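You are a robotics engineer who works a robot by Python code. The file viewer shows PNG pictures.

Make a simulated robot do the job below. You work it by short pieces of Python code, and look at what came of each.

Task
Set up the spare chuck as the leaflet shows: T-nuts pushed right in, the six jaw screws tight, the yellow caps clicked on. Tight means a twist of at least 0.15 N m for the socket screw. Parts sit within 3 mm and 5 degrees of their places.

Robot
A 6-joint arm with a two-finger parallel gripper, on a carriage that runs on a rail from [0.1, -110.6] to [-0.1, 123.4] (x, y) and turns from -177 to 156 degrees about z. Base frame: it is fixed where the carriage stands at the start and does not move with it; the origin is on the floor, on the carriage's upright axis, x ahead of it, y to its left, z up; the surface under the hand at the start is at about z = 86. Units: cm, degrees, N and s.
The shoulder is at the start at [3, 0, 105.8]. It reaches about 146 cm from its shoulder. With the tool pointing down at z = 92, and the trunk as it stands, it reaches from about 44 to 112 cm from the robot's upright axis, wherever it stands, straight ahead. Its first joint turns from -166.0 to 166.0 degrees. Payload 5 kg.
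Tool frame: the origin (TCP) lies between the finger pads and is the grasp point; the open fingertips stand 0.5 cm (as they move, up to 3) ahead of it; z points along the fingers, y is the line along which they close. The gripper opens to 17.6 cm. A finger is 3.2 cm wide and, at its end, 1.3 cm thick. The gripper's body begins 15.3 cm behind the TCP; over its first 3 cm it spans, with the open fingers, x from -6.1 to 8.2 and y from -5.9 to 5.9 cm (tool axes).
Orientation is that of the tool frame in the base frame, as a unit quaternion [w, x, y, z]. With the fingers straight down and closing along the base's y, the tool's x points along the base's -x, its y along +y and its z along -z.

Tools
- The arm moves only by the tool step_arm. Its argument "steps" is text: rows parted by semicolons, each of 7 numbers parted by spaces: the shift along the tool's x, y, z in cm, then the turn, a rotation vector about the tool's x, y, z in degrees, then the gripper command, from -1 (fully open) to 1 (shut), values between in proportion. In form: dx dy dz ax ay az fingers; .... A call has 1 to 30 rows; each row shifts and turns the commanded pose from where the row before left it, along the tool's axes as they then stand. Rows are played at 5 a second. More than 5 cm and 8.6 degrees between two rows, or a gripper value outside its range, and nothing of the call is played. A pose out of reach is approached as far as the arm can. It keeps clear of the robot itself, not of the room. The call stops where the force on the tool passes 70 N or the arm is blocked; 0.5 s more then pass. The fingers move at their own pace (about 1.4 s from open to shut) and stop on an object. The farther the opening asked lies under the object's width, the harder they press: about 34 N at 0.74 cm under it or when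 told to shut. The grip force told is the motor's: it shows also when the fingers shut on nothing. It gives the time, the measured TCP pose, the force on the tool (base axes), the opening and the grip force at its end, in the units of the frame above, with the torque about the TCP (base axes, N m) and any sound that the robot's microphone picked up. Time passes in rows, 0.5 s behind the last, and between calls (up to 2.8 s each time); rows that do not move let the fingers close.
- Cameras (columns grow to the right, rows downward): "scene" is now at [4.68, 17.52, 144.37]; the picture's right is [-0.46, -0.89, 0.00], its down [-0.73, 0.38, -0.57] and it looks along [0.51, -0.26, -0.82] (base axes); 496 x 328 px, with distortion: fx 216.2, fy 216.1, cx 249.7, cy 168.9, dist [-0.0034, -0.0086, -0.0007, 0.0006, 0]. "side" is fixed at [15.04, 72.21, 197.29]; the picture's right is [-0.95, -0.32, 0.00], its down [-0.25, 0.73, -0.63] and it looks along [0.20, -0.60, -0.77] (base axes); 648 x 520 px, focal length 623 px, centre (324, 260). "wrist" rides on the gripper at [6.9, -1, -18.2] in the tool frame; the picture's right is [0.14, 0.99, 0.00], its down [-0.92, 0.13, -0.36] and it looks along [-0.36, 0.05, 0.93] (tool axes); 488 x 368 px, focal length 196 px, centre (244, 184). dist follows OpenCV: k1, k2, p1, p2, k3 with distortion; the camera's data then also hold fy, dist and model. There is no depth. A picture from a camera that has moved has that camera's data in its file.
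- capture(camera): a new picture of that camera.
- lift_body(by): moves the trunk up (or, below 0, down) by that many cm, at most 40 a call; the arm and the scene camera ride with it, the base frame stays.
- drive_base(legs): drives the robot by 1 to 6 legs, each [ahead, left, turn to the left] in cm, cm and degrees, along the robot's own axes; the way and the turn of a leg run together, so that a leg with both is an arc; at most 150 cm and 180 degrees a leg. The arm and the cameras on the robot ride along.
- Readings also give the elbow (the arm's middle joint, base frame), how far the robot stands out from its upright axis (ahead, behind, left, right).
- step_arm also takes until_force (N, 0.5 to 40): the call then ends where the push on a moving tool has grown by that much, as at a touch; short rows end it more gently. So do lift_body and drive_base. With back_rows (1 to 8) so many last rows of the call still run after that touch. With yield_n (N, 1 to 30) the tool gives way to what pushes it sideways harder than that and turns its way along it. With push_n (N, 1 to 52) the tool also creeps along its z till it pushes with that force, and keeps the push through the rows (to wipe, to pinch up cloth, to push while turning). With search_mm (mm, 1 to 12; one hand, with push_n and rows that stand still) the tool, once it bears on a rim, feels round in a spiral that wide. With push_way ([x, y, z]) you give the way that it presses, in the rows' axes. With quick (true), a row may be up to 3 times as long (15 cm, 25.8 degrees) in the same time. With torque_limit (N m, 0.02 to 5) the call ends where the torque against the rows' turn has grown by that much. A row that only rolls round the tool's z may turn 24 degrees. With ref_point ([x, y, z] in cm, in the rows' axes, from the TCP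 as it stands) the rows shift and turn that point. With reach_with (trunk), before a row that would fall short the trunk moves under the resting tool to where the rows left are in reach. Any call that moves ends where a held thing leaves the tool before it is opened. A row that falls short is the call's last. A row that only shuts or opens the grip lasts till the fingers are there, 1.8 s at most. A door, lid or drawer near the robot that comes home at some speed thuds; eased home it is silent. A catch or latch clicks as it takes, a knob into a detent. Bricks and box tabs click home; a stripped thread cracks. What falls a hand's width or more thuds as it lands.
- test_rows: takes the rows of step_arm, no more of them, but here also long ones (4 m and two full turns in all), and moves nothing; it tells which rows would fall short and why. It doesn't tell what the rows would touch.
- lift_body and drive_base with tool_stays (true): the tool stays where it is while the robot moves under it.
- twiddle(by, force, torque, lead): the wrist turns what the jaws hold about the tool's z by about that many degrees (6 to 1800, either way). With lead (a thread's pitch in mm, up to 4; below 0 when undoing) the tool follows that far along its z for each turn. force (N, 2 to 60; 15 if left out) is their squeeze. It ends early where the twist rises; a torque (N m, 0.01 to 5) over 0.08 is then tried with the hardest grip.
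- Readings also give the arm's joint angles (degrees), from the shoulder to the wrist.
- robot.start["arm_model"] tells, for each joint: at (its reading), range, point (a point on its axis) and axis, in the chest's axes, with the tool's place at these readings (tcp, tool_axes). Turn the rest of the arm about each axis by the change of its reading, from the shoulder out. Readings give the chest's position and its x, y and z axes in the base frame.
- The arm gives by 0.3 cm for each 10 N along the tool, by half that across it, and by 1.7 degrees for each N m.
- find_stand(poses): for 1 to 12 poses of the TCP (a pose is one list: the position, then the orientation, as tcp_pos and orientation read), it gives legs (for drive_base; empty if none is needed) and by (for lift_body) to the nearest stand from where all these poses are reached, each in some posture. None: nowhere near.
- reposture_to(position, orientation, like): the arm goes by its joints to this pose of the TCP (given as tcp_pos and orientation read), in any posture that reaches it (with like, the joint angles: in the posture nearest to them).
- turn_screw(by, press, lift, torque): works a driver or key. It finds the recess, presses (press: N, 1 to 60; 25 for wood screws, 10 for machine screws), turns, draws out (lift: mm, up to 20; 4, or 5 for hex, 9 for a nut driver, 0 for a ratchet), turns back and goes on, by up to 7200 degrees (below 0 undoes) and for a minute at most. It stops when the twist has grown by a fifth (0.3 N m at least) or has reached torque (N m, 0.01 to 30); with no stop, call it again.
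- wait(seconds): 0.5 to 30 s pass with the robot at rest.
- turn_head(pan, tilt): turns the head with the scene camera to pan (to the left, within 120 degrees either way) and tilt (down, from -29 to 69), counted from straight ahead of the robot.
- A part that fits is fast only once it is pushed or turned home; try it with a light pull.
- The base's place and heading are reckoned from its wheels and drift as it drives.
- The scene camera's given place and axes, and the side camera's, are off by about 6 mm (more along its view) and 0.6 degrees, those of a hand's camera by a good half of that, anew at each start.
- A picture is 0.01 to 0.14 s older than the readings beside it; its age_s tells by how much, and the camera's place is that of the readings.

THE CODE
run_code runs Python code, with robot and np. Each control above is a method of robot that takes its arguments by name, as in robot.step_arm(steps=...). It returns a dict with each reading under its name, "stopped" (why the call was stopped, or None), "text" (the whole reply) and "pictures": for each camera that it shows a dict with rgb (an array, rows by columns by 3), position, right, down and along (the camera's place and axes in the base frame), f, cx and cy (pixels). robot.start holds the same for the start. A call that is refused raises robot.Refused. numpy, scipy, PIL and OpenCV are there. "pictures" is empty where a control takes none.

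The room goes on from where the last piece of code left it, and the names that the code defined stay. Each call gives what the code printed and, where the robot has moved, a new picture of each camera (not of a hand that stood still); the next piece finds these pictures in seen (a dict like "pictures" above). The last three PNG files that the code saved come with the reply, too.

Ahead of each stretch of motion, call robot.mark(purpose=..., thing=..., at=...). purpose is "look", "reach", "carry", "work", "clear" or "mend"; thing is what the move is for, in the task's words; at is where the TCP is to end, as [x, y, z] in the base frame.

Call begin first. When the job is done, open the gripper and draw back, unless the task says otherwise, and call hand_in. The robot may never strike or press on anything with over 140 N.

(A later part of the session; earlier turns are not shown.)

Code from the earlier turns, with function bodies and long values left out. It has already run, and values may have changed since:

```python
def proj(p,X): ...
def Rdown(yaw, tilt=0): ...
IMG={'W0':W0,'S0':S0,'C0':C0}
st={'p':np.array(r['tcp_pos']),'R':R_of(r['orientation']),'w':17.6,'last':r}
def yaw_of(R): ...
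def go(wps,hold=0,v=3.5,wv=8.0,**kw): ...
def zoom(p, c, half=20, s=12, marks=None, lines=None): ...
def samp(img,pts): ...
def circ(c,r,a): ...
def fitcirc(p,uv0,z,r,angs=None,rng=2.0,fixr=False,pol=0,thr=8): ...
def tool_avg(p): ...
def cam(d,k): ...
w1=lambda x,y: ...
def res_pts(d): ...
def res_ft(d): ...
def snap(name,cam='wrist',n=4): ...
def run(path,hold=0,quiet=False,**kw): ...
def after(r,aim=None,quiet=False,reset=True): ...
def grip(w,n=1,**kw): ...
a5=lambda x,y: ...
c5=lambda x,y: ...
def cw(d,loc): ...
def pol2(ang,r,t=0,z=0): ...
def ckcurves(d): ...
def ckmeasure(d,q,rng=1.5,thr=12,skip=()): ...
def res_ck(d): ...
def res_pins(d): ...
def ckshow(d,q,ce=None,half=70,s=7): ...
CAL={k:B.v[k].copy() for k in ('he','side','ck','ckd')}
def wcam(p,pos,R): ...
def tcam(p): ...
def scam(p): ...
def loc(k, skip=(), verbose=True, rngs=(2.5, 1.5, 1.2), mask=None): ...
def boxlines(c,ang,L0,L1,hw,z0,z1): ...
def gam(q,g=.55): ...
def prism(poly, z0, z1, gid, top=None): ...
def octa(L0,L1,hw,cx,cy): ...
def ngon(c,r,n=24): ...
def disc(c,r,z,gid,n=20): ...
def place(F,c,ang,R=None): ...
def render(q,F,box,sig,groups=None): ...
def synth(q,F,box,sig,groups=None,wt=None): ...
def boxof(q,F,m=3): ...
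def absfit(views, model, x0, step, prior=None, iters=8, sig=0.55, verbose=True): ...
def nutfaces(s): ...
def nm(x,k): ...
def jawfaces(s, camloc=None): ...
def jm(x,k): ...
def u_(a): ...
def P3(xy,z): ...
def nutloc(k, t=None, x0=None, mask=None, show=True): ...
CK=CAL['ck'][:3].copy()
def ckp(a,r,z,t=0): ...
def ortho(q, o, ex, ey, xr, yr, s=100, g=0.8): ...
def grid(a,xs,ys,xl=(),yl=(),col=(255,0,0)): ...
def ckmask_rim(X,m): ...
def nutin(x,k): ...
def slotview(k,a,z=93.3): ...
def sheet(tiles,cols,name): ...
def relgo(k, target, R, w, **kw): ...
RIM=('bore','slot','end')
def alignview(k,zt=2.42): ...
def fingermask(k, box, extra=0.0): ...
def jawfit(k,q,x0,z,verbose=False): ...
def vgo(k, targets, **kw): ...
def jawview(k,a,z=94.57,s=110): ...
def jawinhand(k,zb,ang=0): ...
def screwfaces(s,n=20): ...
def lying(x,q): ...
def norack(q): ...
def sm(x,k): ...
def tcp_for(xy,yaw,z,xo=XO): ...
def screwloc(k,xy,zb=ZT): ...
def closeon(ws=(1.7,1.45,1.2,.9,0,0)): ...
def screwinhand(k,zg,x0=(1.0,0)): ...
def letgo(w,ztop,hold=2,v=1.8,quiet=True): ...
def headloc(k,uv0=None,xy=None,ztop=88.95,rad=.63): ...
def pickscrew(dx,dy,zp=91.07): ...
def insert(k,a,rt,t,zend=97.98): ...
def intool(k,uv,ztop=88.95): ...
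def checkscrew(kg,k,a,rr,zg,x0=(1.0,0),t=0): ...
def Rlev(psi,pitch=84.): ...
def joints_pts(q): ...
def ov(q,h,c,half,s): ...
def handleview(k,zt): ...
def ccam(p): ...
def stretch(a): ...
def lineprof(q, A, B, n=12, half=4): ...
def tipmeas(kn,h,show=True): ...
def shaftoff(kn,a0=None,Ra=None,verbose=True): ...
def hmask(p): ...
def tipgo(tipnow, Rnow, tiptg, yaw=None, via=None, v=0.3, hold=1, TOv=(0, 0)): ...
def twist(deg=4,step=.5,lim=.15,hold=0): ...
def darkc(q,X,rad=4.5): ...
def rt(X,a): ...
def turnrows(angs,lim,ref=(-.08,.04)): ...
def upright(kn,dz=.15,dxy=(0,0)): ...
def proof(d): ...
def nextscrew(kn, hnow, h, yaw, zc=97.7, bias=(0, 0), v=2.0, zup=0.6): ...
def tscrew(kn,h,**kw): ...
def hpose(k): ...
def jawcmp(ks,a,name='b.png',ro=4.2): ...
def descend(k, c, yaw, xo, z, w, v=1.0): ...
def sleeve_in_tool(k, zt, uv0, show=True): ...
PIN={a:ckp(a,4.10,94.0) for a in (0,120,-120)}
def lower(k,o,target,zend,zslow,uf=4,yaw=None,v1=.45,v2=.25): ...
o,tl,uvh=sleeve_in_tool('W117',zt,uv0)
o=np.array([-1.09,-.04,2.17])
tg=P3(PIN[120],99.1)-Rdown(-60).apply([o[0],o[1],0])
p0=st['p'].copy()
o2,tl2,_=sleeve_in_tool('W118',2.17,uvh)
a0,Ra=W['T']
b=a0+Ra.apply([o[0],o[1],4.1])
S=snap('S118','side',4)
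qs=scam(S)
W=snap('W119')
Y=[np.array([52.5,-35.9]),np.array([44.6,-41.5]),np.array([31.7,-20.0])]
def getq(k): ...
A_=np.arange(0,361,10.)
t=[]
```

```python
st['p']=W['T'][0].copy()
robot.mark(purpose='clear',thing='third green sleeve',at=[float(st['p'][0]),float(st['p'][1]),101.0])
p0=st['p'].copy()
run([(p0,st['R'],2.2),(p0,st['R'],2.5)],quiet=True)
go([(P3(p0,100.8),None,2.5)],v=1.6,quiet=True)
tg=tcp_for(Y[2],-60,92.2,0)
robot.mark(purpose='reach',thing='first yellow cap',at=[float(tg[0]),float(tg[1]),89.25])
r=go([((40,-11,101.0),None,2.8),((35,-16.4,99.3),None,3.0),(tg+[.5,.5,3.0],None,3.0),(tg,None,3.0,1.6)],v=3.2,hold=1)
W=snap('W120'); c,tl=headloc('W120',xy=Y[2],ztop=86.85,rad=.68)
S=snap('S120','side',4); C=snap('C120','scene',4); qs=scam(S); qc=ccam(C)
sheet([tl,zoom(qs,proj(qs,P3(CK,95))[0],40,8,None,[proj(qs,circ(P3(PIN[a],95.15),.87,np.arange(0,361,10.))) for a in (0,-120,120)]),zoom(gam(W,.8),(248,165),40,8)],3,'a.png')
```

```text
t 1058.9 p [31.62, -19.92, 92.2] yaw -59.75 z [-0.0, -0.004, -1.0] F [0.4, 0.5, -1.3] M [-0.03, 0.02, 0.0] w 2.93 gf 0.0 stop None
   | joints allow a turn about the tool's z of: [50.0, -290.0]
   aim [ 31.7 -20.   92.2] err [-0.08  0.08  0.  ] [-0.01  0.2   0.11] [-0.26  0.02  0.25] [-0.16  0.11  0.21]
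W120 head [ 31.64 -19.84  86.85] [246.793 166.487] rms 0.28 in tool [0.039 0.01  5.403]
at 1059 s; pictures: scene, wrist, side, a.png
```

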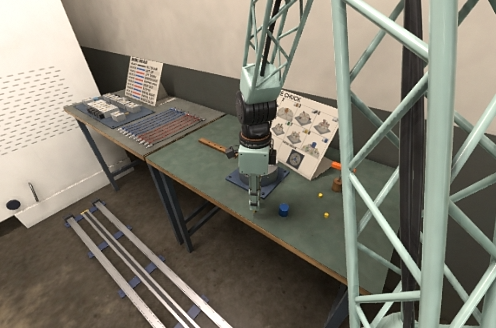

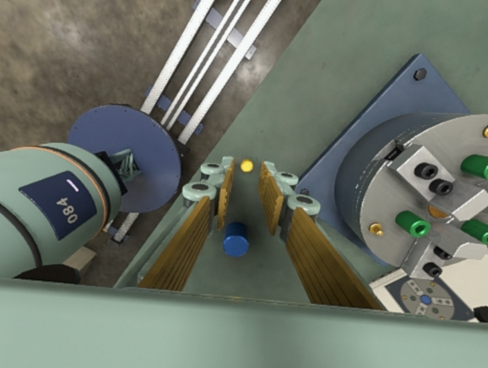

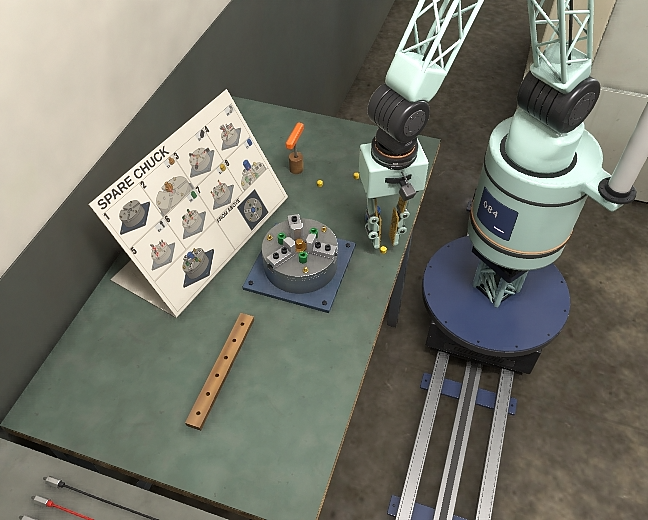

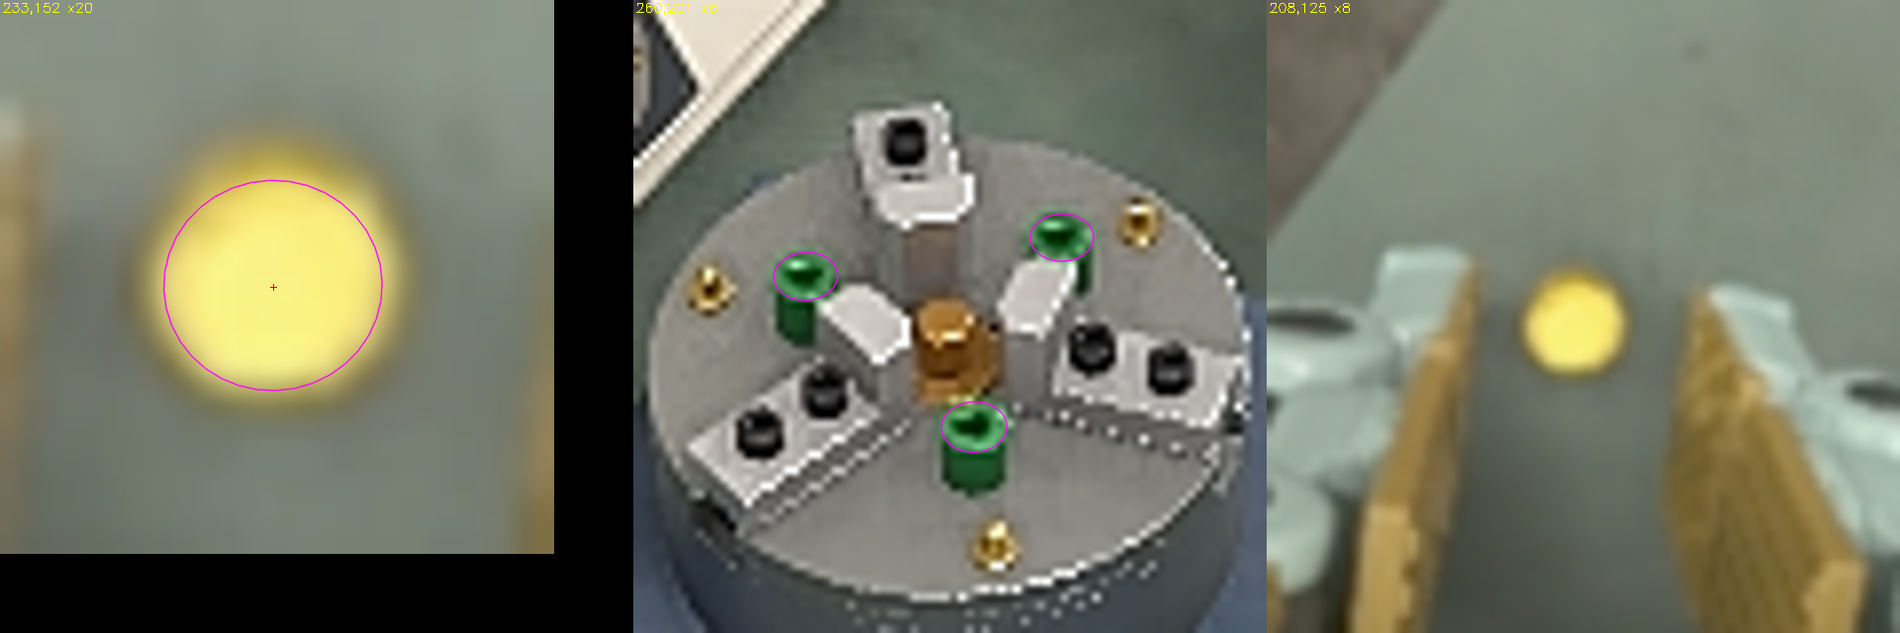

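```python
def caploc(k,xy,ztop=86.8):
    p=IMG[k]; p['T']=tool_avg(p); q=p['q']=wcam(p,*p['T']); yaw=yaw_of(p['T'][1])
    f=fitcirc(q,proj(q,P3(xy,ztop))[0],ztop,.74,angs=yaw+np.arange(-100,101,10.),rng=2.2,thr=3,pol=-1)
    print(k,'cap',f['c'],'r %.2f rms %.2f'%(f['r'],f['rms']),'in tool',p['T'][1].inv().apply(f['c']-p['T'][0]))
    return f['c'],zoom(gam(p,.9),f['uv'],14,20,[f['uv']],[f['line']])
c,tl0=caploc('W120',c[:2])
r=descend('W120',c,-60,-.1,89.22,2.3)
r=closeon((1.9,1.65,1.4,1.1,.7,0,0))
W=snap('W121'); print(st['mp'])
sheet([tl0,zoom(gam(W,.8),(247,172),20,14)],3,'a.png')
```

```text
W120 cap [ 31.624 -19.809  86.8  ] r 0.73 rms 0.11 in tool [0.074 0.012 5.453]
t 1060.2 p [31.43, -19.86, 89.21] yaw -59.75 z [-0.0, -0.004, -1.0] F [1.1, -0.9, -0.4] M [-0.04, 0.04, 0.0] w 2.36 gf 0.0 stop None
   | joints allow a turn about the tool's z of: [50.0, -290.0]
   aim [ 31.57 -19.72  89.22] err [-0.14 -0.14 -0.01] [ 0.06 -0.07  0.02] [-0.26  0.02  0.25] [-0.09  0.08  0.17]
t 1062.9 p [31.41, -19.86, 89.26] yaw -60.16 z [0.005, 0.001, -1.0] F [-0.1, 0.5, -1.2] M [-0.01, 0.0, -0.01] w 1.38 gf 26.5 stop None
   | mean force: [0.05, 0.14, -0.19]
   | joints allow a turn about the tool's z of: [50.0, -290.0]
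   aim [ 31.57 -19.72  89.22] err [-0.16 -0.14  0.04] [-0.11 -0.04  0.01] [ 0.08 -0.31 -0.16] [ 0.14 -0.17 -0.24]
[ 31.439 -19.81   89.245]
at 1063 s; pictures: scene, wrist, side, a.png
```

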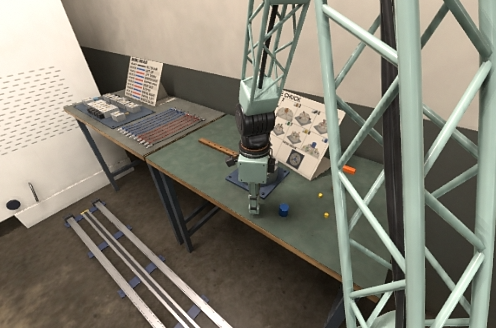

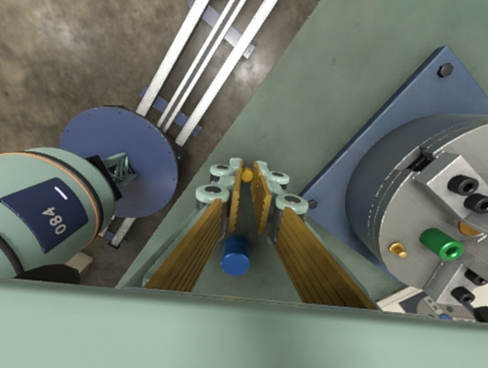

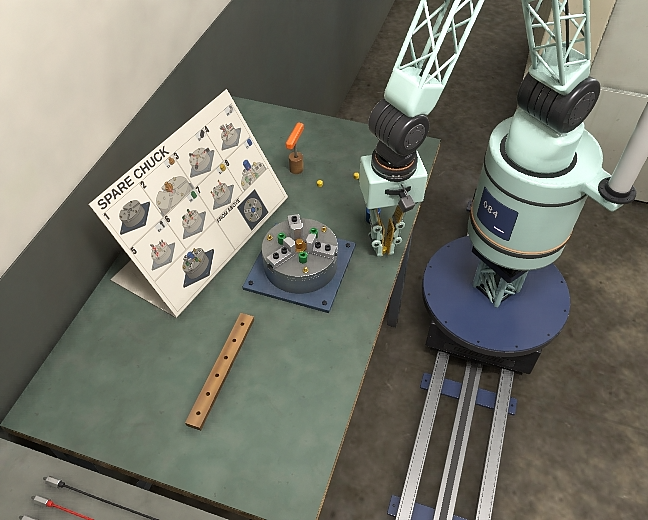

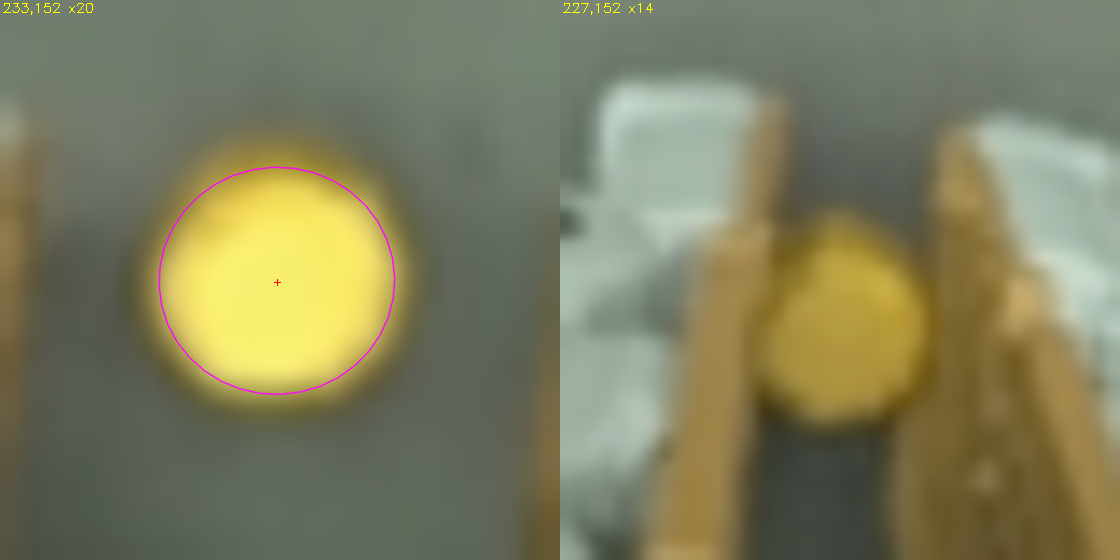

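```python
def capx(k,zb,x0=0.,verbose=True,hh=.92,rr=.72):
    # zb: the cap's bottom in the tool frame. Near edge = bottom rim, far edge = shoulder
    p=IMG[k]; q=tcam(p); xs=np.arange(-1.5,1.5,.01)+x0; img=p['rgb'].astype(np.float32); out=[]
    for z,sg in ((zb,1),(zb-hh,-1)):
        pr=np.mean([samp(img,proj(q,np.c_[xs,np.full_like(xs,y),np.full_like(xs,z)])) for y in (-.1,0,.1)],0)
        g=pr[:,0]-pr[:,2]; l=pr.mean(1); i0=np.argmin(abs(xs-x0-sg*.35)); i1=np.argmin(abs(xs-x0-sg*1.25))
        res=[]
        for s in (g,l):
            half=(s[i0]+s[i1])/2; i=i0
            while i!=i1 and (s[i]-half)*(s[i0]-half)>0: i+=sg
            res.append(xs[i]-sg*rr)
        out.append(res)
    if verbose: print(k,'centre x by near edge (colour, light)',np.round(out[0],2),'far edge',np.round(out[1],2))
    return np.array(out)
capx('W120',92.25-85.9,.07); capx('W121',89.24-85.9,-.15)
p=IMG['W121']; q=tcam(p)
L=[proj(q,circ([-.12,-.02,z],.72,A_)) for z in (3.34,2.42)]+[proj(q,circ([-.12,-.02,2.22],.55,A_))]
sheet([zoom(gam(p,.8),(247,175),12,30,None,L),zoom(gam(p,.8),(247,175),12,30)],2,'a.png')
```

```text
W120 centre x by near edge (colour, light) [-0.04 -0.2 ] far edge [0.03 0.1 ]
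W121 centre x by near edge (colour, light) [-0.24 -0.37] far edge [-0.17 -0.16]
at 1063 s; pictures: a.png
```

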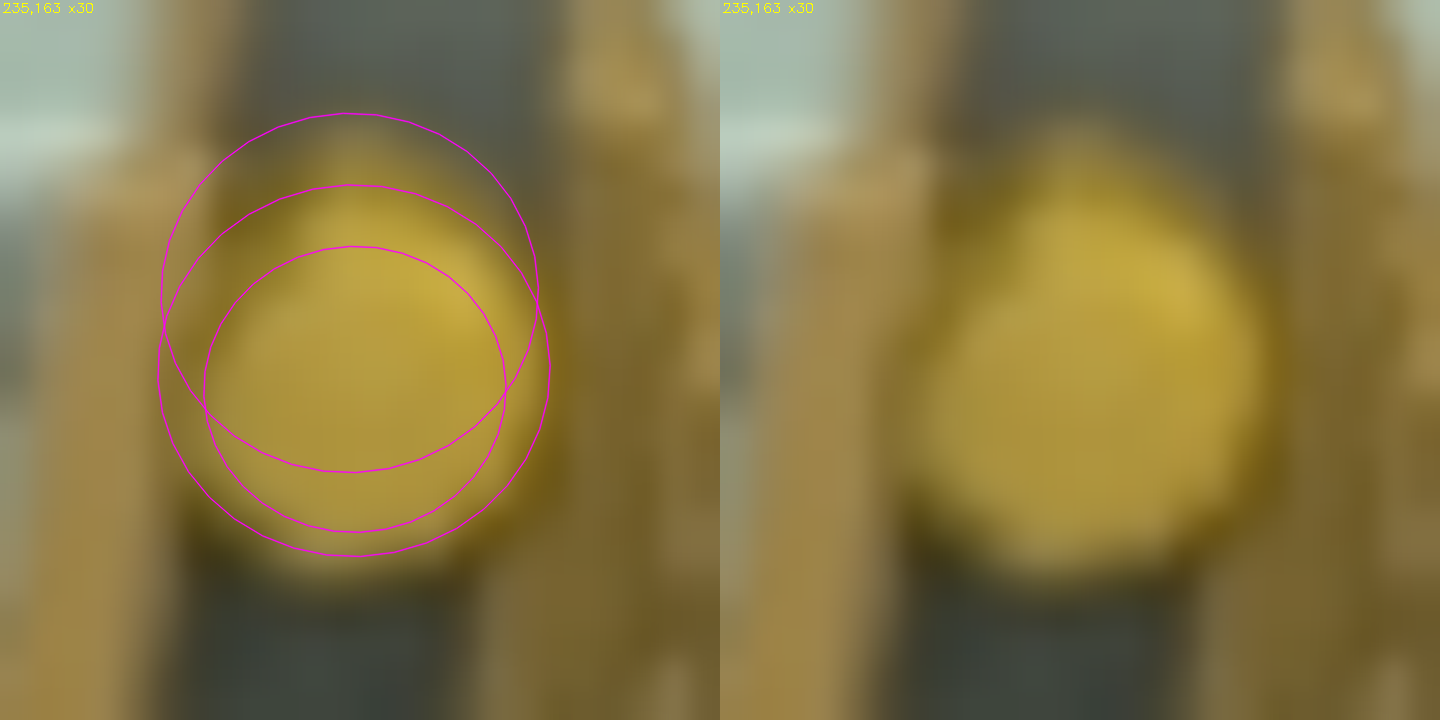

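```python
NIP={a:ckp(a,7.0,94.2) for a in (0,120,-120)}
o=np.array([-.19,-.02,3.34])
tg=P3(NIP[120],98.35)-Rdown(-60).apply([o[0],o[1],0]); print(tg)
robot.mark(purpose='carry',thing='first yellow cap onto its nipple',at=[float(tg[0]),float(tg[1]),96.85])
st['p']=st['p']+[-.06,-.05,0]
p0=st['p'].copy()
r=go([(P3(p0,92.0),None,None,2.0),(p0+[3,4.2,9.5],None,None),((39.5,-8.8,100.3),None,None),(P3(tg,99.7)+[-.3,-.4,0],None,None,2.0),(tg,None,None,1.0)],v=3.2,hold=1)
W=snap('W122'); loc('W122',skip=RIM); capx('W122',3.34,-.19)
a0,Ra=W['T']; b=a0+Ra.apply(o); print('bottom',b,'nip',NIP[120],b-NIP[120])
S=snap('S122','side',4); qs=scam(S)
sheet([zoom(gam(W,.8),(247,172),20,14,proj(W['q'],[NIP[120]])),ckshow(CAL,W['q'],W['ce'],70,5),zoom(qs,proj(qs,NIP[120])[0],20,15,proj(qs,[b,NIP[120]]))],3,'a.png')
```

```text
[44.532 -3.31  98.35 ]
t 1066.1 p [44.56, -3.49, 98.39] yaw -60.16 z [0.004, -0.0, -1.0] F [-0.4, 0.2, -0.5] M [0.03, 0.05, -0.02] w 1.38 gf 26.7 stop None
   | joints allow a turn about the tool's z of: [50.0, -280.0]
   aim [44.53 -3.31 98.35] err [ 0.03 -0.18  0.04] [ 0.07 -0.07 -0.  ] [-0.02 -0.26 -0.16] [ 0.13 -0.13 -0.29]
W122 pose [44.72  -3.435 98.24 ] e [ 0.14   0.002 -0.128  0.017  0.012  0.003] n 57 med 0.11 vs cmd [ 0.188 -0.125 -0.11 ] [ 0.076 -0.18  -0.222]
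W122 centre x by near edge (colour, light) [0.13 0.06] far edge [-0.14 -0.41]
bottom [44.807 -3.606 94.9  ] nip [44.61  -3.485 94.2  ] [ 0.198 -0.121  0.7  ]
at 1066 s; pictures: scene, wrist, side, a.png
```

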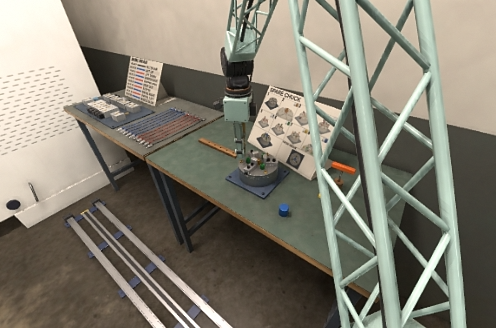

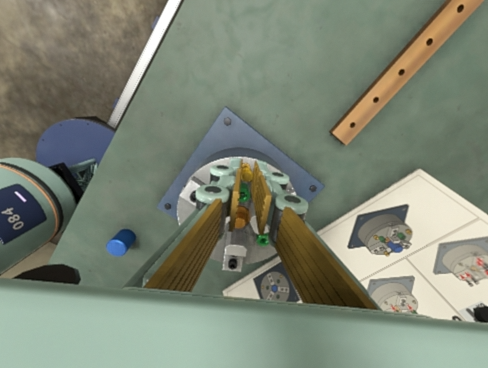

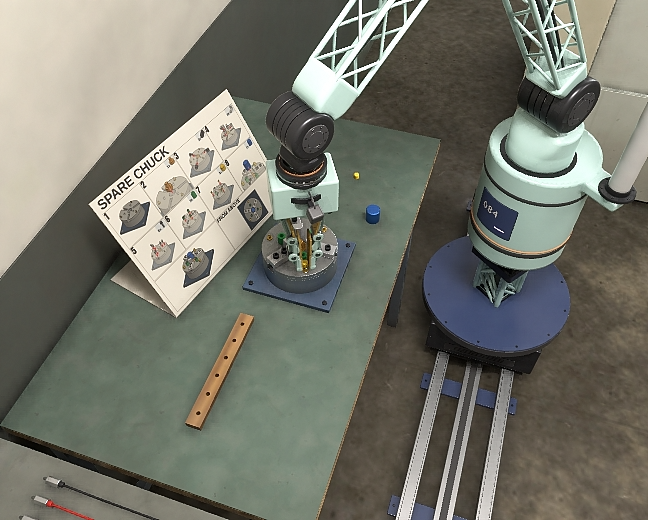

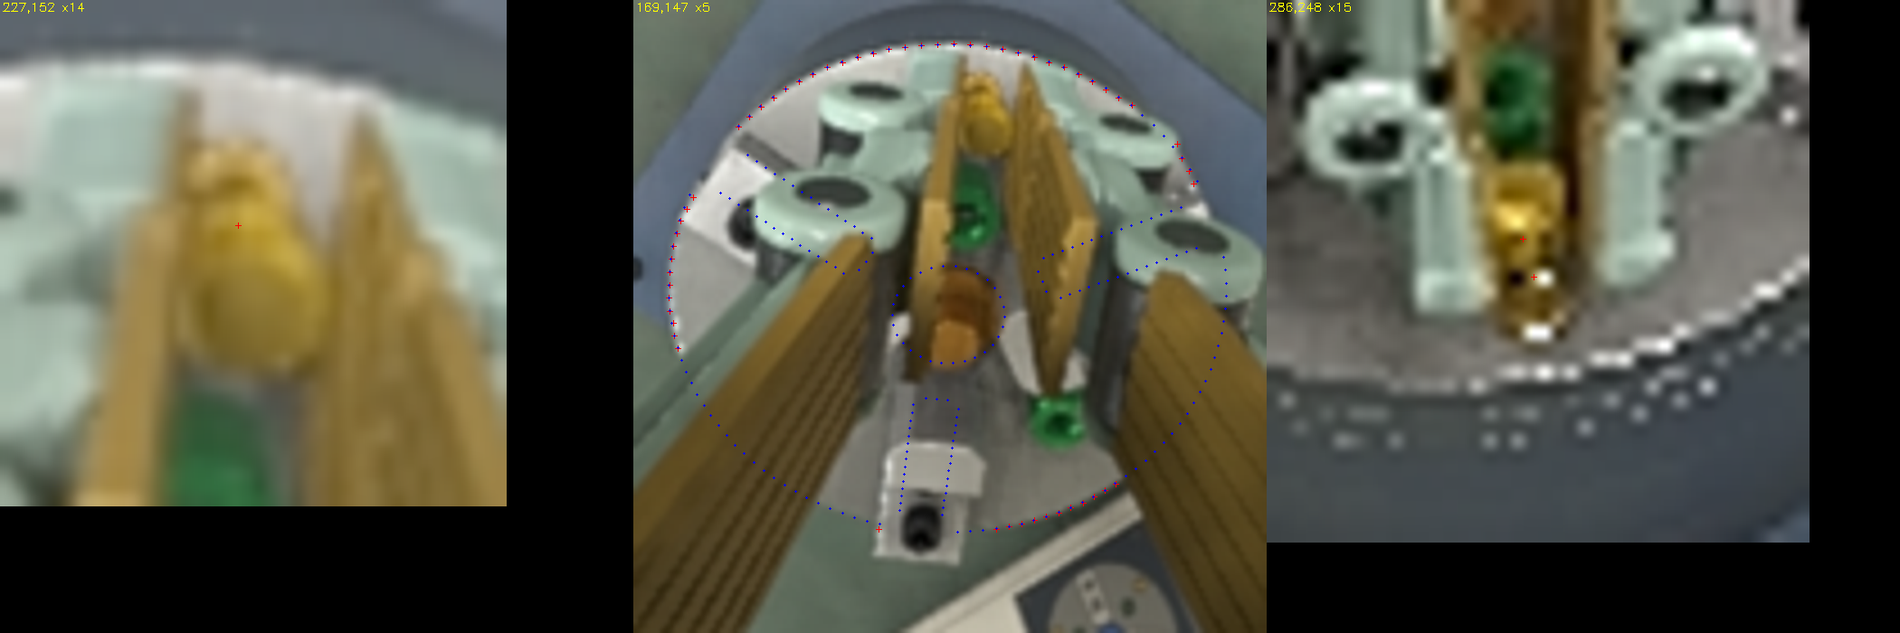

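```python
def lowercap(k,o,target,zend=96.6,uf=4):
    a0,Ra=IMG[k]['T']; b=a0+Ra.apply(o); d=np.r_[target[:2]-b[:2],0]; print('shift',d)
    p0=st['p']+d; R=st['R']; z0=st['p'][2]
    path=[(P3(st['p']+d*.6,z0-.1),R,0),(P3(p0,z0-.25),R,0)]+[(P3(p0,z),R,0) for z in np.arange(z0-.4,zend-.01,-.15)]
    r=run(path,until_force=uf)
    if r['stopped']: st['p']=P3(p0,st['p'][2]); st['R']=R
    return r
r=lowercap('W122',o,NIP[120])
W=snap('W123'); loc('W123',skip=RIM)
a0,Ra=W['T']; b=a0+Ra.apply(o); print('bottom',b,'nip',NIP[120],b-NIP[120])
S=snap('S123','side',4); qs=scam(S)
sheet([zoom(gam(W,.8),(247,172),20,14,proj(W['q'],[NIP[120]])),zoom(qs,proj(qs,NIP[120])[0],20,15,proj(qs,[b,NIP[120]]))],3,'a.png')
```

```text
shift [-0.198  0.121  0.   ]
t 1068.8 p [44.37, -3.38, 97.08] yaw -60.16 z [0.005, 0.001, -1.0] F [1.3, -0.3, 1.0] M [0.0, -0.04, 0.02] w 1.38 gf 26.7 stop stopped in row 11: the force on the tool changed by as much as was asked; the commanded pose now lies on the row's line, as far along as the tool got
   | joints allow a turn about the tool's z of: [50.0, -280.0]
   | stopped in row 11: the force on the tool changed by as much as was asked; the commanded pose now lies on the row's line, as far along as the tool got
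   aim [44.33 -3.19 96.6 ] err [ 0.04 -0.19  0.48] [ 0.13 -0.22  0.52] [ 0.08 -0.31 -0.16] [ 0.13 -0.31 -0.18]
W123 pose [44.49  -3.341 96.935] e [ 0.072  0.054 -0.166  0.015  0.023  0.003] n 45 med 0.17 vs cmd [ 0.156 -0.151 -0.166] [ 0.12  -0.286 -0.166]
bottom [44.584 -3.509 93.595] nip [44.61  -3.485 94.2  ] [-0.026 -0.024 -0.605]
at 1069 s; pictures: scene, wrist, side, a.png
```

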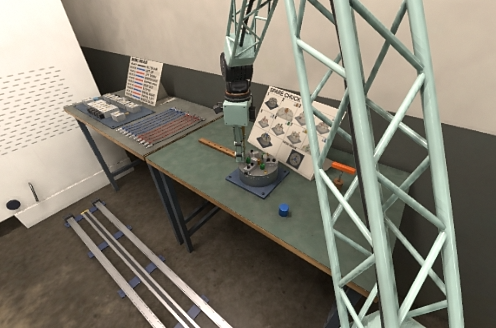

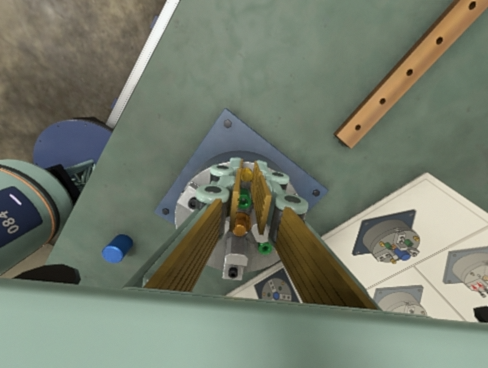

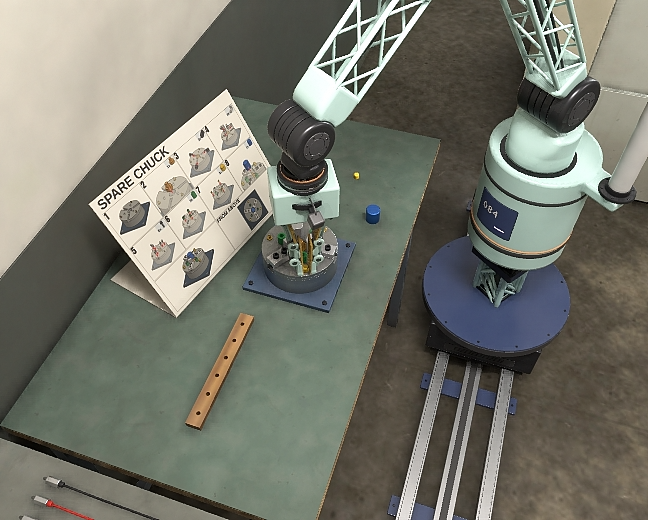

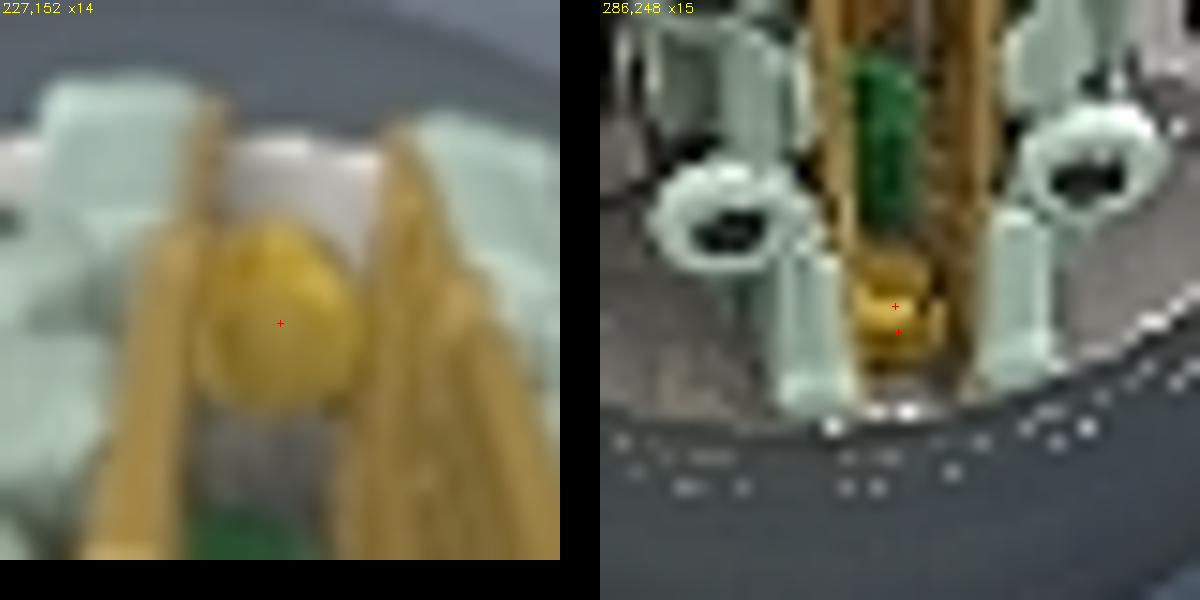

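```python
robot.mark(purpose='work',thing='first yellow cap: press until it clicks',at=[float(st['p'][0]),float(st['p'][1]),96.8])
def extra(r): return [l for l in r['text'].split('\n') if l.split(':')[0] not in r]+[(k,r[k]) for k in r if 'sound' in k or 'hear' in k]
def press(d,step=.12,hold=2,**kw):
    n=int(round(d/step)); p0=st['p'].copy(); R=st['R']
    r=run([(p0-[0,0,d*(i+1)/n],R,0) for i in range(n)],hold=hold,**kw); print(extra(r))
    if r['stopped']: st['p']=P3(p0,st['p'][2]); st['R']=R
    return r
r=press(.6)
```

```text
t 1070.3 p [44.49, -3.31, 96.87] yaw -60.26 z [0.005, 0.001, -1.0] F [3.5, -0.8, 11.8] M [-0.02, -0.02, 0.02] w 1.38 gf 26.7 stop None
   | mean force: [4.34, -1.09, 12.01]
   | joints allow a turn about the tool's z of: [50.0, -280.0]
   | heard: snap
   aim [44.33 -3.19 96.5 ] err [ 0.16 -0.12  0.37] [ 0.22 -0.2   0.37] [ 0.08 -0.31 -0.26] [ 0.13 -0.37 -0.26]
[('heard', 'snap')]
at 1070 s; pictures: scene, wrist, side
```

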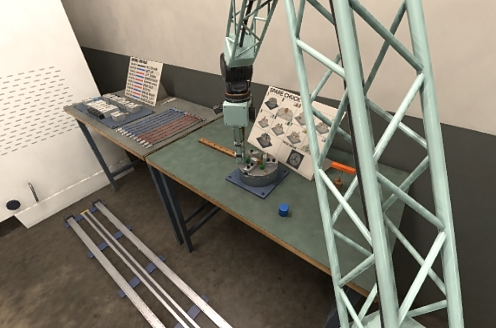

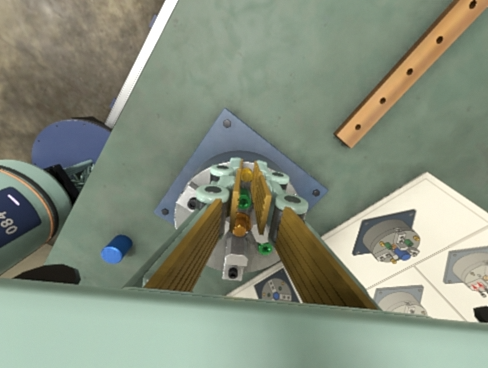

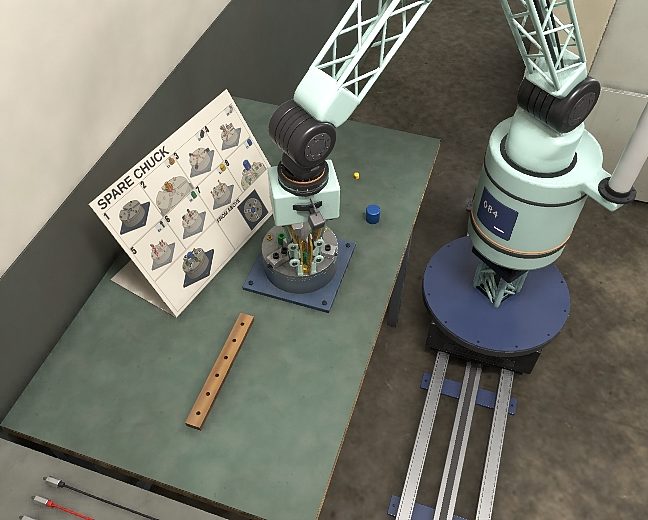

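```python
def pull(r,extra_=.11):
    F=np.array([float(x) for x in [l for l in r['text'].split('\n') if 'mean force' in l][0].split('[')[1].split(']')[0].split(',')])
    p0=st['p'].copy(); R=st['R']; d=np.array([F[0]*.018,F[1]*.018,F[2]*.03]); print('relief',d)
    return run([(p0+d*.5,R,0),(p0+d,R,0),(p0+d+[0,0,extra_*.5],R,0),(p0+d+[0,0,extra_],R,0)],hold=3)
r=pull(r); print(extra(r))
```

```text
relief [ 0.078 -0.02   0.36 ]
t 1071.8 p [44.49, -3.32, 96.87] yaw -60.36 z [0.005, 0.004, -1.0] F [1.2, 1.9, 0.9] M [0.0, -0.05, -0.02] w 1.38 gf 26.6 stop None
   | mean force: [2.11, 2.07, 0.35]
   | joints allow a turn about the tool's z of: [50.0, -280.0]
   aim [44.41 -3.21 96.97] err [ 0.08 -0.11 -0.1 ] [ 0.15 -0.18 -0.11] [ 0.24 -0.27 -0.36] [ 0.16 -0.27 -0.24]
[]
at 1072 s; pictures: scene, wrist, side
```

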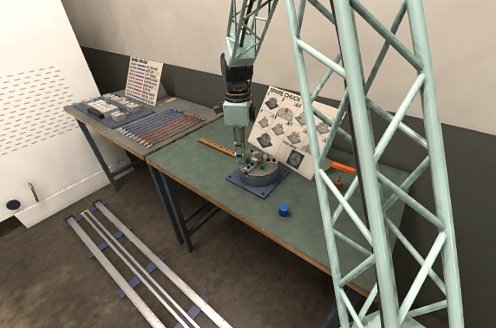

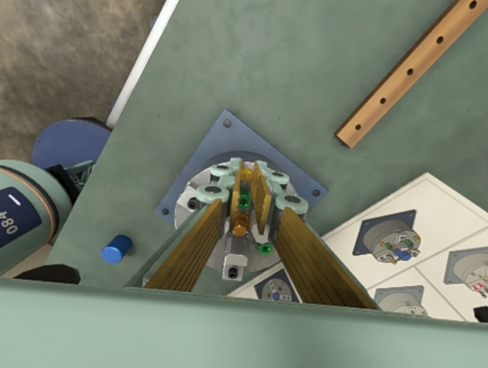

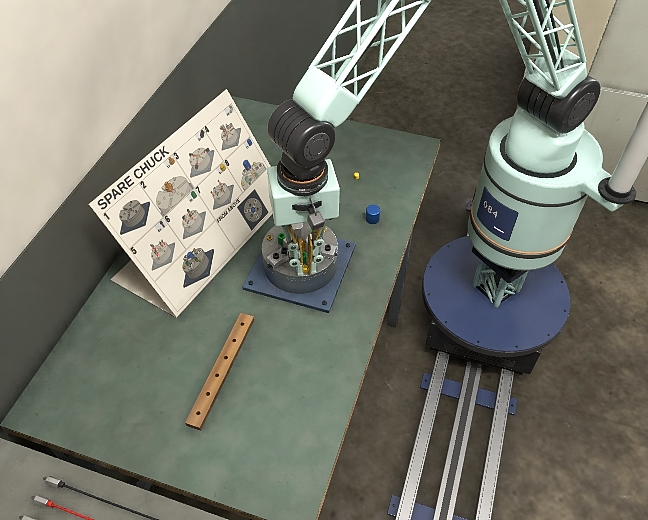

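```python
p0=st['p'].copy(); R=st['R']
r=run([(p0+[.02,.02,.06],R,0),(p0+[.03,.03,.11],R,0)],hold=3); print(extra(r))
```

```text
t 1072.9 p [44.5, -3.31, 96.87] yaw -60.41 z [0.003, 0.001, -1.0] F [0.8, 0.3, -3.1] M [0.03, 0.0, -0.02] w 1.38 gf 26.7 stop None
   | mean force: [0.61, 0.76, -2.8]
   | joints allow a turn about the tool's z of: [50.0, -280.0]
   aim [44.44 -3.18 97.08] err [ 0.06 -0.13 -0.21] [ 0.02 -0.27 -0.21] [ 0.04 -0.16 -0.41] [ 0.17 -0.21 -0.2 ]
[]
at 1073 s; pictures: scene, wrist, side
```

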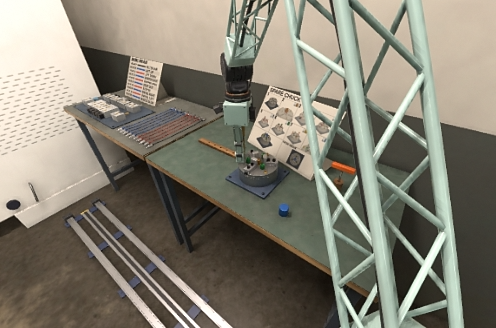

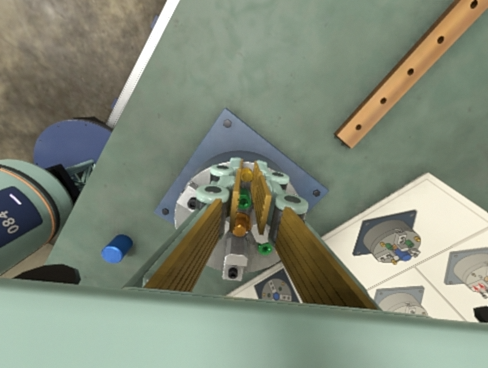

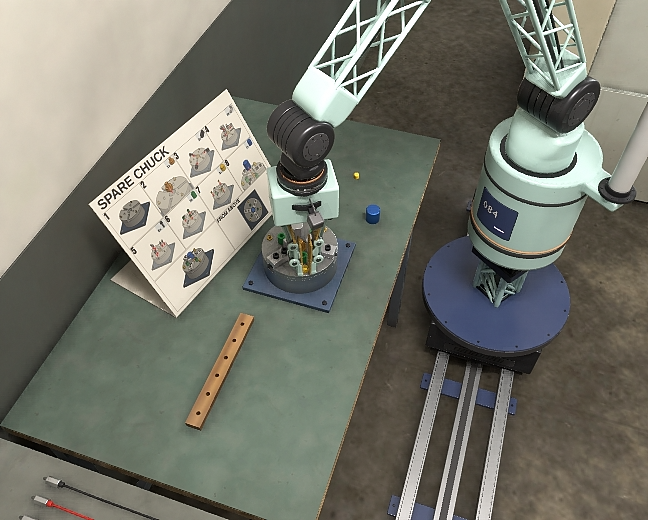

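```python
robot.mark(purpose='clear',thing='first yellow cap',at=[float(st['p'][0]),float(st['p'][1]),101.0])
st['p']=st['p']+[.05,-.15,-.1]
p0=st['p']-[0,0,.08]
run([(p0,st['R'],1.8),(p0,st['R'],2.2),(p0,st['R'],2.3)],quiet=True)
go([(P3(p0,101.0),None,2.3)],v=1.8,quiet=True)
tg=tcp_for(Y[1],-20,92.2,0)
robot.mark(purpose='reach',thing='second yellow cap',at=[float(tg[0]),float(tg[1]),89.25])
r=go([((44.5,-20,101.3),Rdown(-42),2.8),(tg+[0,3.0,3.6],Rdown(-22),3.0),(tg,Rdown(-20),3.0,1.8)],v=3.6,hold=1)
W=snap('W124'); c,tl=caploc('W124',Y[1])
S=snap('S124','side',4); C=snap('C124','scene',4); qs=scam(S); qc=ccam(C)
sheet([tl,zoom(qs,proj(qs,NIP[120])[0],16,19,None,[proj(qs,circ(P3(NIP[120],z),.7,A_)) for z in (93.5,94.45)]),zoom(gam(W,.8),(248,165),40,8)],3,'a.png')
```

```text
t 1079.0 p [44.57, -41.41, 92.33] yaw -19.92 z [0.004, -0.001, -1.0] F [0.5, -0.9, -0.1] M [0.01, 0.05, 0.02] w 2.9 gf 0.0 stop None
   | joints allow a turn about the tool's z of: [120.0, -220.0]
   aim [ 44.6 -41.5  92.2] err [-0.03  0.09  0.13] [ 0.12  0.03 -0.07] [-0.04 -0.23  0.08] [-0.08 -0.15  0.07]
W124 cap [ 44.598 -41.485  86.8  ] r 0.71 rms 0.11 in tool [ 0.045 -0.06   5.43 ]
at 1079 s; pictures: scene, wrist, side, a.png
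```

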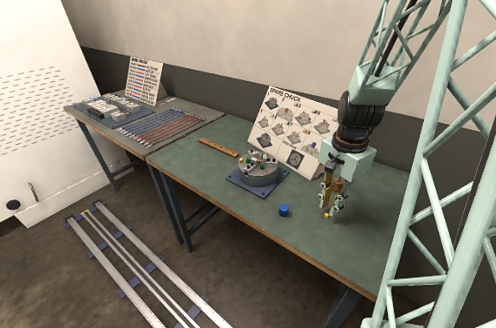

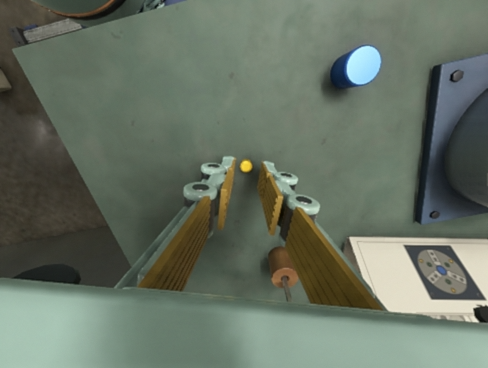

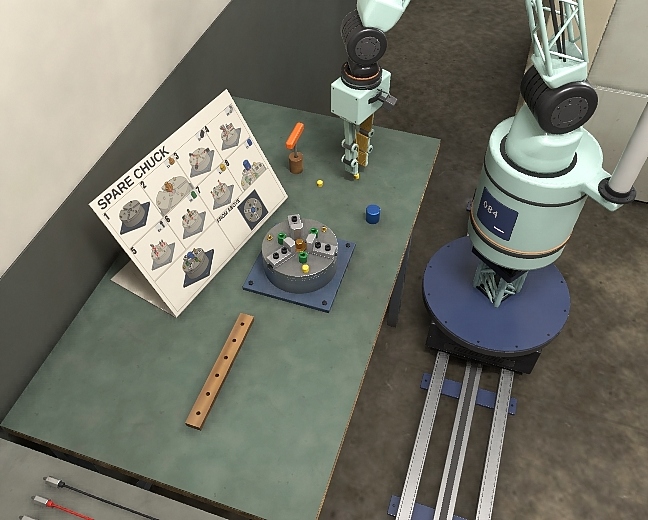

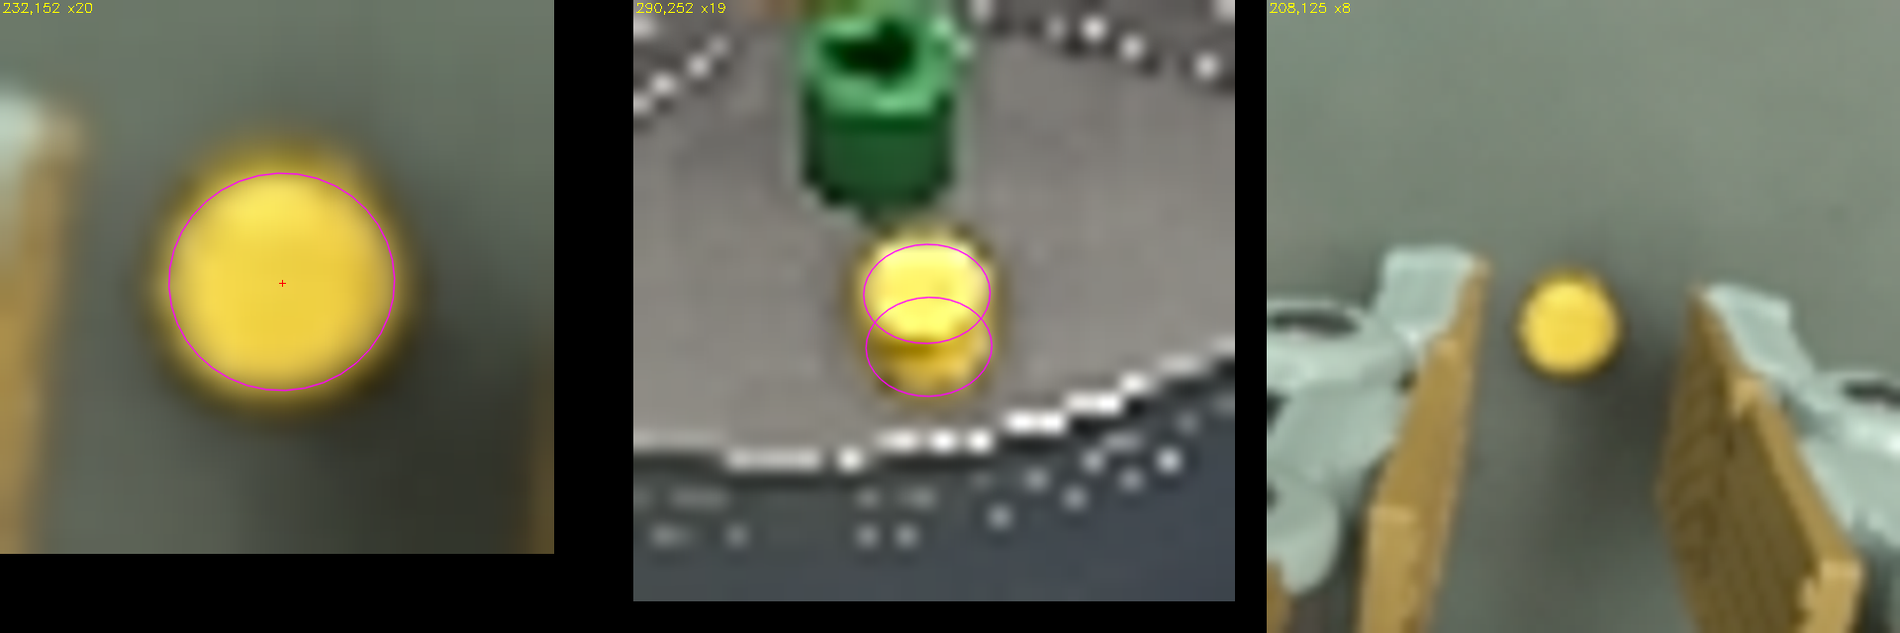

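```python
r=descend('W124',c,-20,.18,89.22,2.3)
r=closeon((1.9,1.65,1.4,1.1,.7,0,0))
W=snap('W125'); zb=st['mp'][2]-85.9; print(zb); e=capx('W125',zb,.15); x=e[:,0].mean()
q=tcam(W); L=[proj(q,circ([x,-.02,z],.72,A_)) for z in (zb,zb-.92)]
sheet([zoom(gam(W,.8),(247,172),14,24,None,L),zoom(gam(W,.8),(247,172),14,24)],2,'a.png')
```

```text
t 1080.3 p [44.62, -41.61, 89.35] yaw -19.92 z [0.004, -0.001, -1.0] F [-0.4, -0.3, -0.5] M [-0.02, 0.02, 0.01] w 2.35 gf 0.0 stop None
   | joints allow a turn about the tool's z of: [120.0, -220.0]
   aim [ 44.77 -41.55  89.22] err [-0.15 -0.06  0.13] [-0.02 -0.05  0.09] [-0.04 -0.23  0.08] [-0.14 -0.07  0.08]
t 1082.7 p [44.61, -41.62, 89.38] yaw -19.92 z [0.004, -0.001, -1.0] F [0.1, -0.4, 0.2] M [0.01, 0.0, 0.0] w 1.37 gf 33.6 stop None
   | mean force: [0.09, -0.05, 0.05]
   | joints allow a turn about the tool's z of: [120.0, -220.0]
   aim [ 44.77 -41.55  89.22] err [-0.16 -0.07  0.16] [-0.04 -0.07  0.13] [-0.04 -0.23  0.08] [-0.14 -0.1   0.08]
3.462556493225179
W125 centre x by near edge (colour, light) [ 0.03 -0.13] far edge [0.11 0.14]
at 1083 s; pictures: scene, wrist, side, a.png
```

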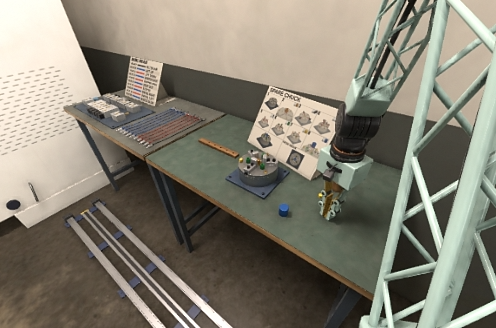

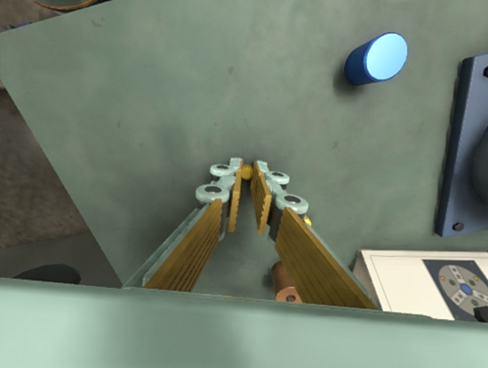

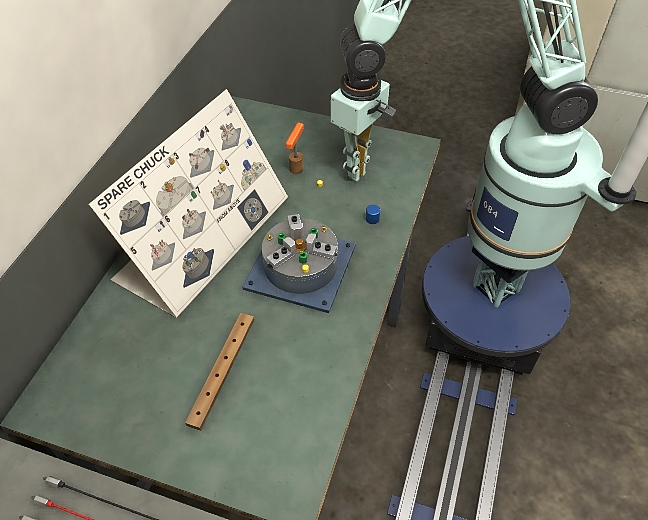

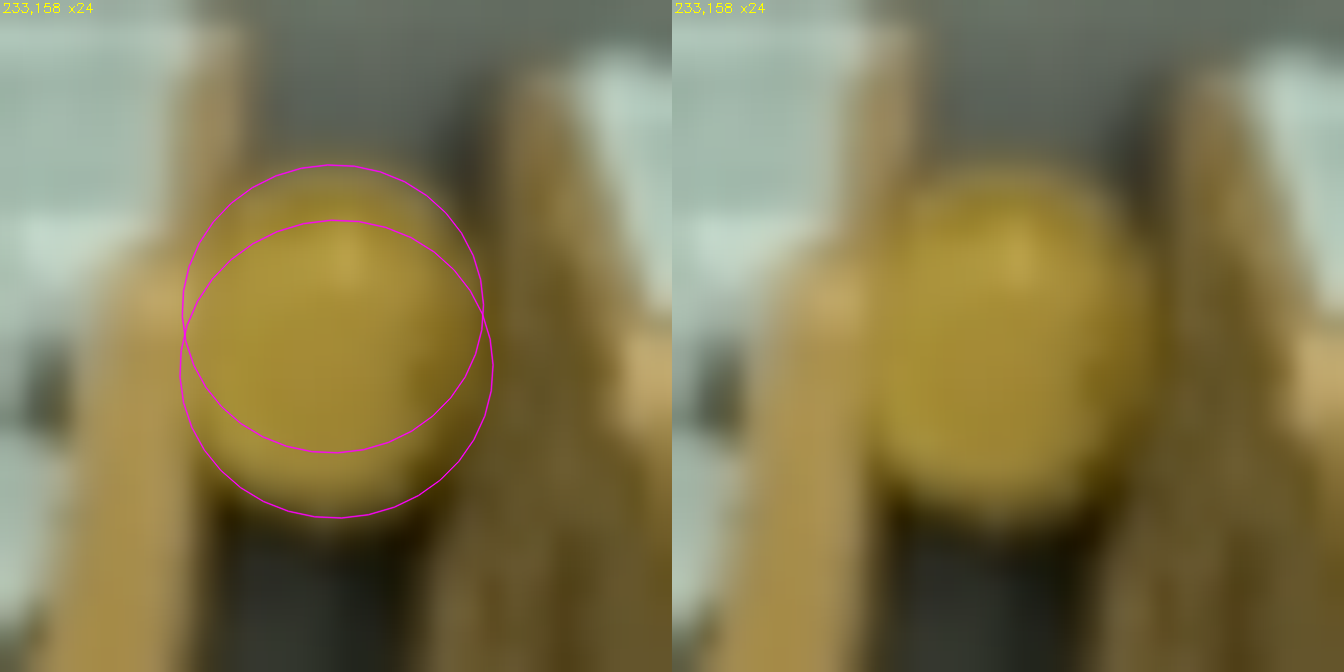

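```python
o=np.array([.08,-.02,3.46])
tg=P3(NIP[0],98.45)-Rdown(0).apply([o[0],o[1],0]); print(tg)
robot.mark(purpose='carry',thing='second yellow cap onto its nipple',at=[float(tg[0]),float(tg[1]),97.0])
st['p']=st['p']+[0,-.03,.08]
p0=st['p'].copy()
r=go([(P3(p0,92.0),None,None,2.0),(p0+[2.8,8,9.0],Rdown(-14),None),((52.2,-18.5,101.0),Rdown(-4),None),(P3(tg,100.0)+[-.2,-.6,0],Rdown(0),None,2.4),(tg,None,None,1.0)],v=3.5,hold=1)
W=snap('W126'); loc('W126',skip=RIM); capx('W126',3.46,.08)
a0,Ra=W['T']; b=a0+Ra.apply(o); print('bottom',b,'nip',NIP[0],b-NIP[0])
S=snap('S126','side',4); qs=scam(S)
sheet([zoom(gam(W,.8),(247,172),20,14,proj(W['q'],[NIP[0]])),ckshow(CAL,W['q'],W['ce'],80,4),zoom(qs,proj(qs,NIP[0])[0],20,15,proj(qs,[b,NIP[0]]))],3,'a.png')
```

```text
[55.19  -9.527 98.45 ]
t 1086.5 p [55.1, -9.44, 98.44] yaw -0.11 z [-0.004, 0.0, -1.0] F [-0.6, 0.0, 0.1] M [-0.01, 0.0, 0.0] w 1.37 gf 33.4 stop None
   | joints allow a turn about the tool's z of: [120.0, -210.0]
   aim [55.19 -9.53 98.45] err [-0.09  0.09 -0.01] [-0.03 -0.02  0.02] [ 0.    0.23 -0.11] [-0.04  0.13 -0.21]
W126 pose [55.121 -9.581 98.445] e [-0.011 -0.086 -0.012 -0.006  0.001  0.003] n 79 med 0.15 vs cmd [-0.069 -0.054 -0.005] [-0.027  0.18  -0.162]
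W126 centre x by near edge (colour, light) [0.28 0.12] far edge [ 0.17 -0.03]
bottom [55.03  -9.602 94.985] nip [55.11  -9.547 94.2  ] [-0.08  -0.055  0.785]
at 1086 s; pictures: scene, wrist, side, a.png
```

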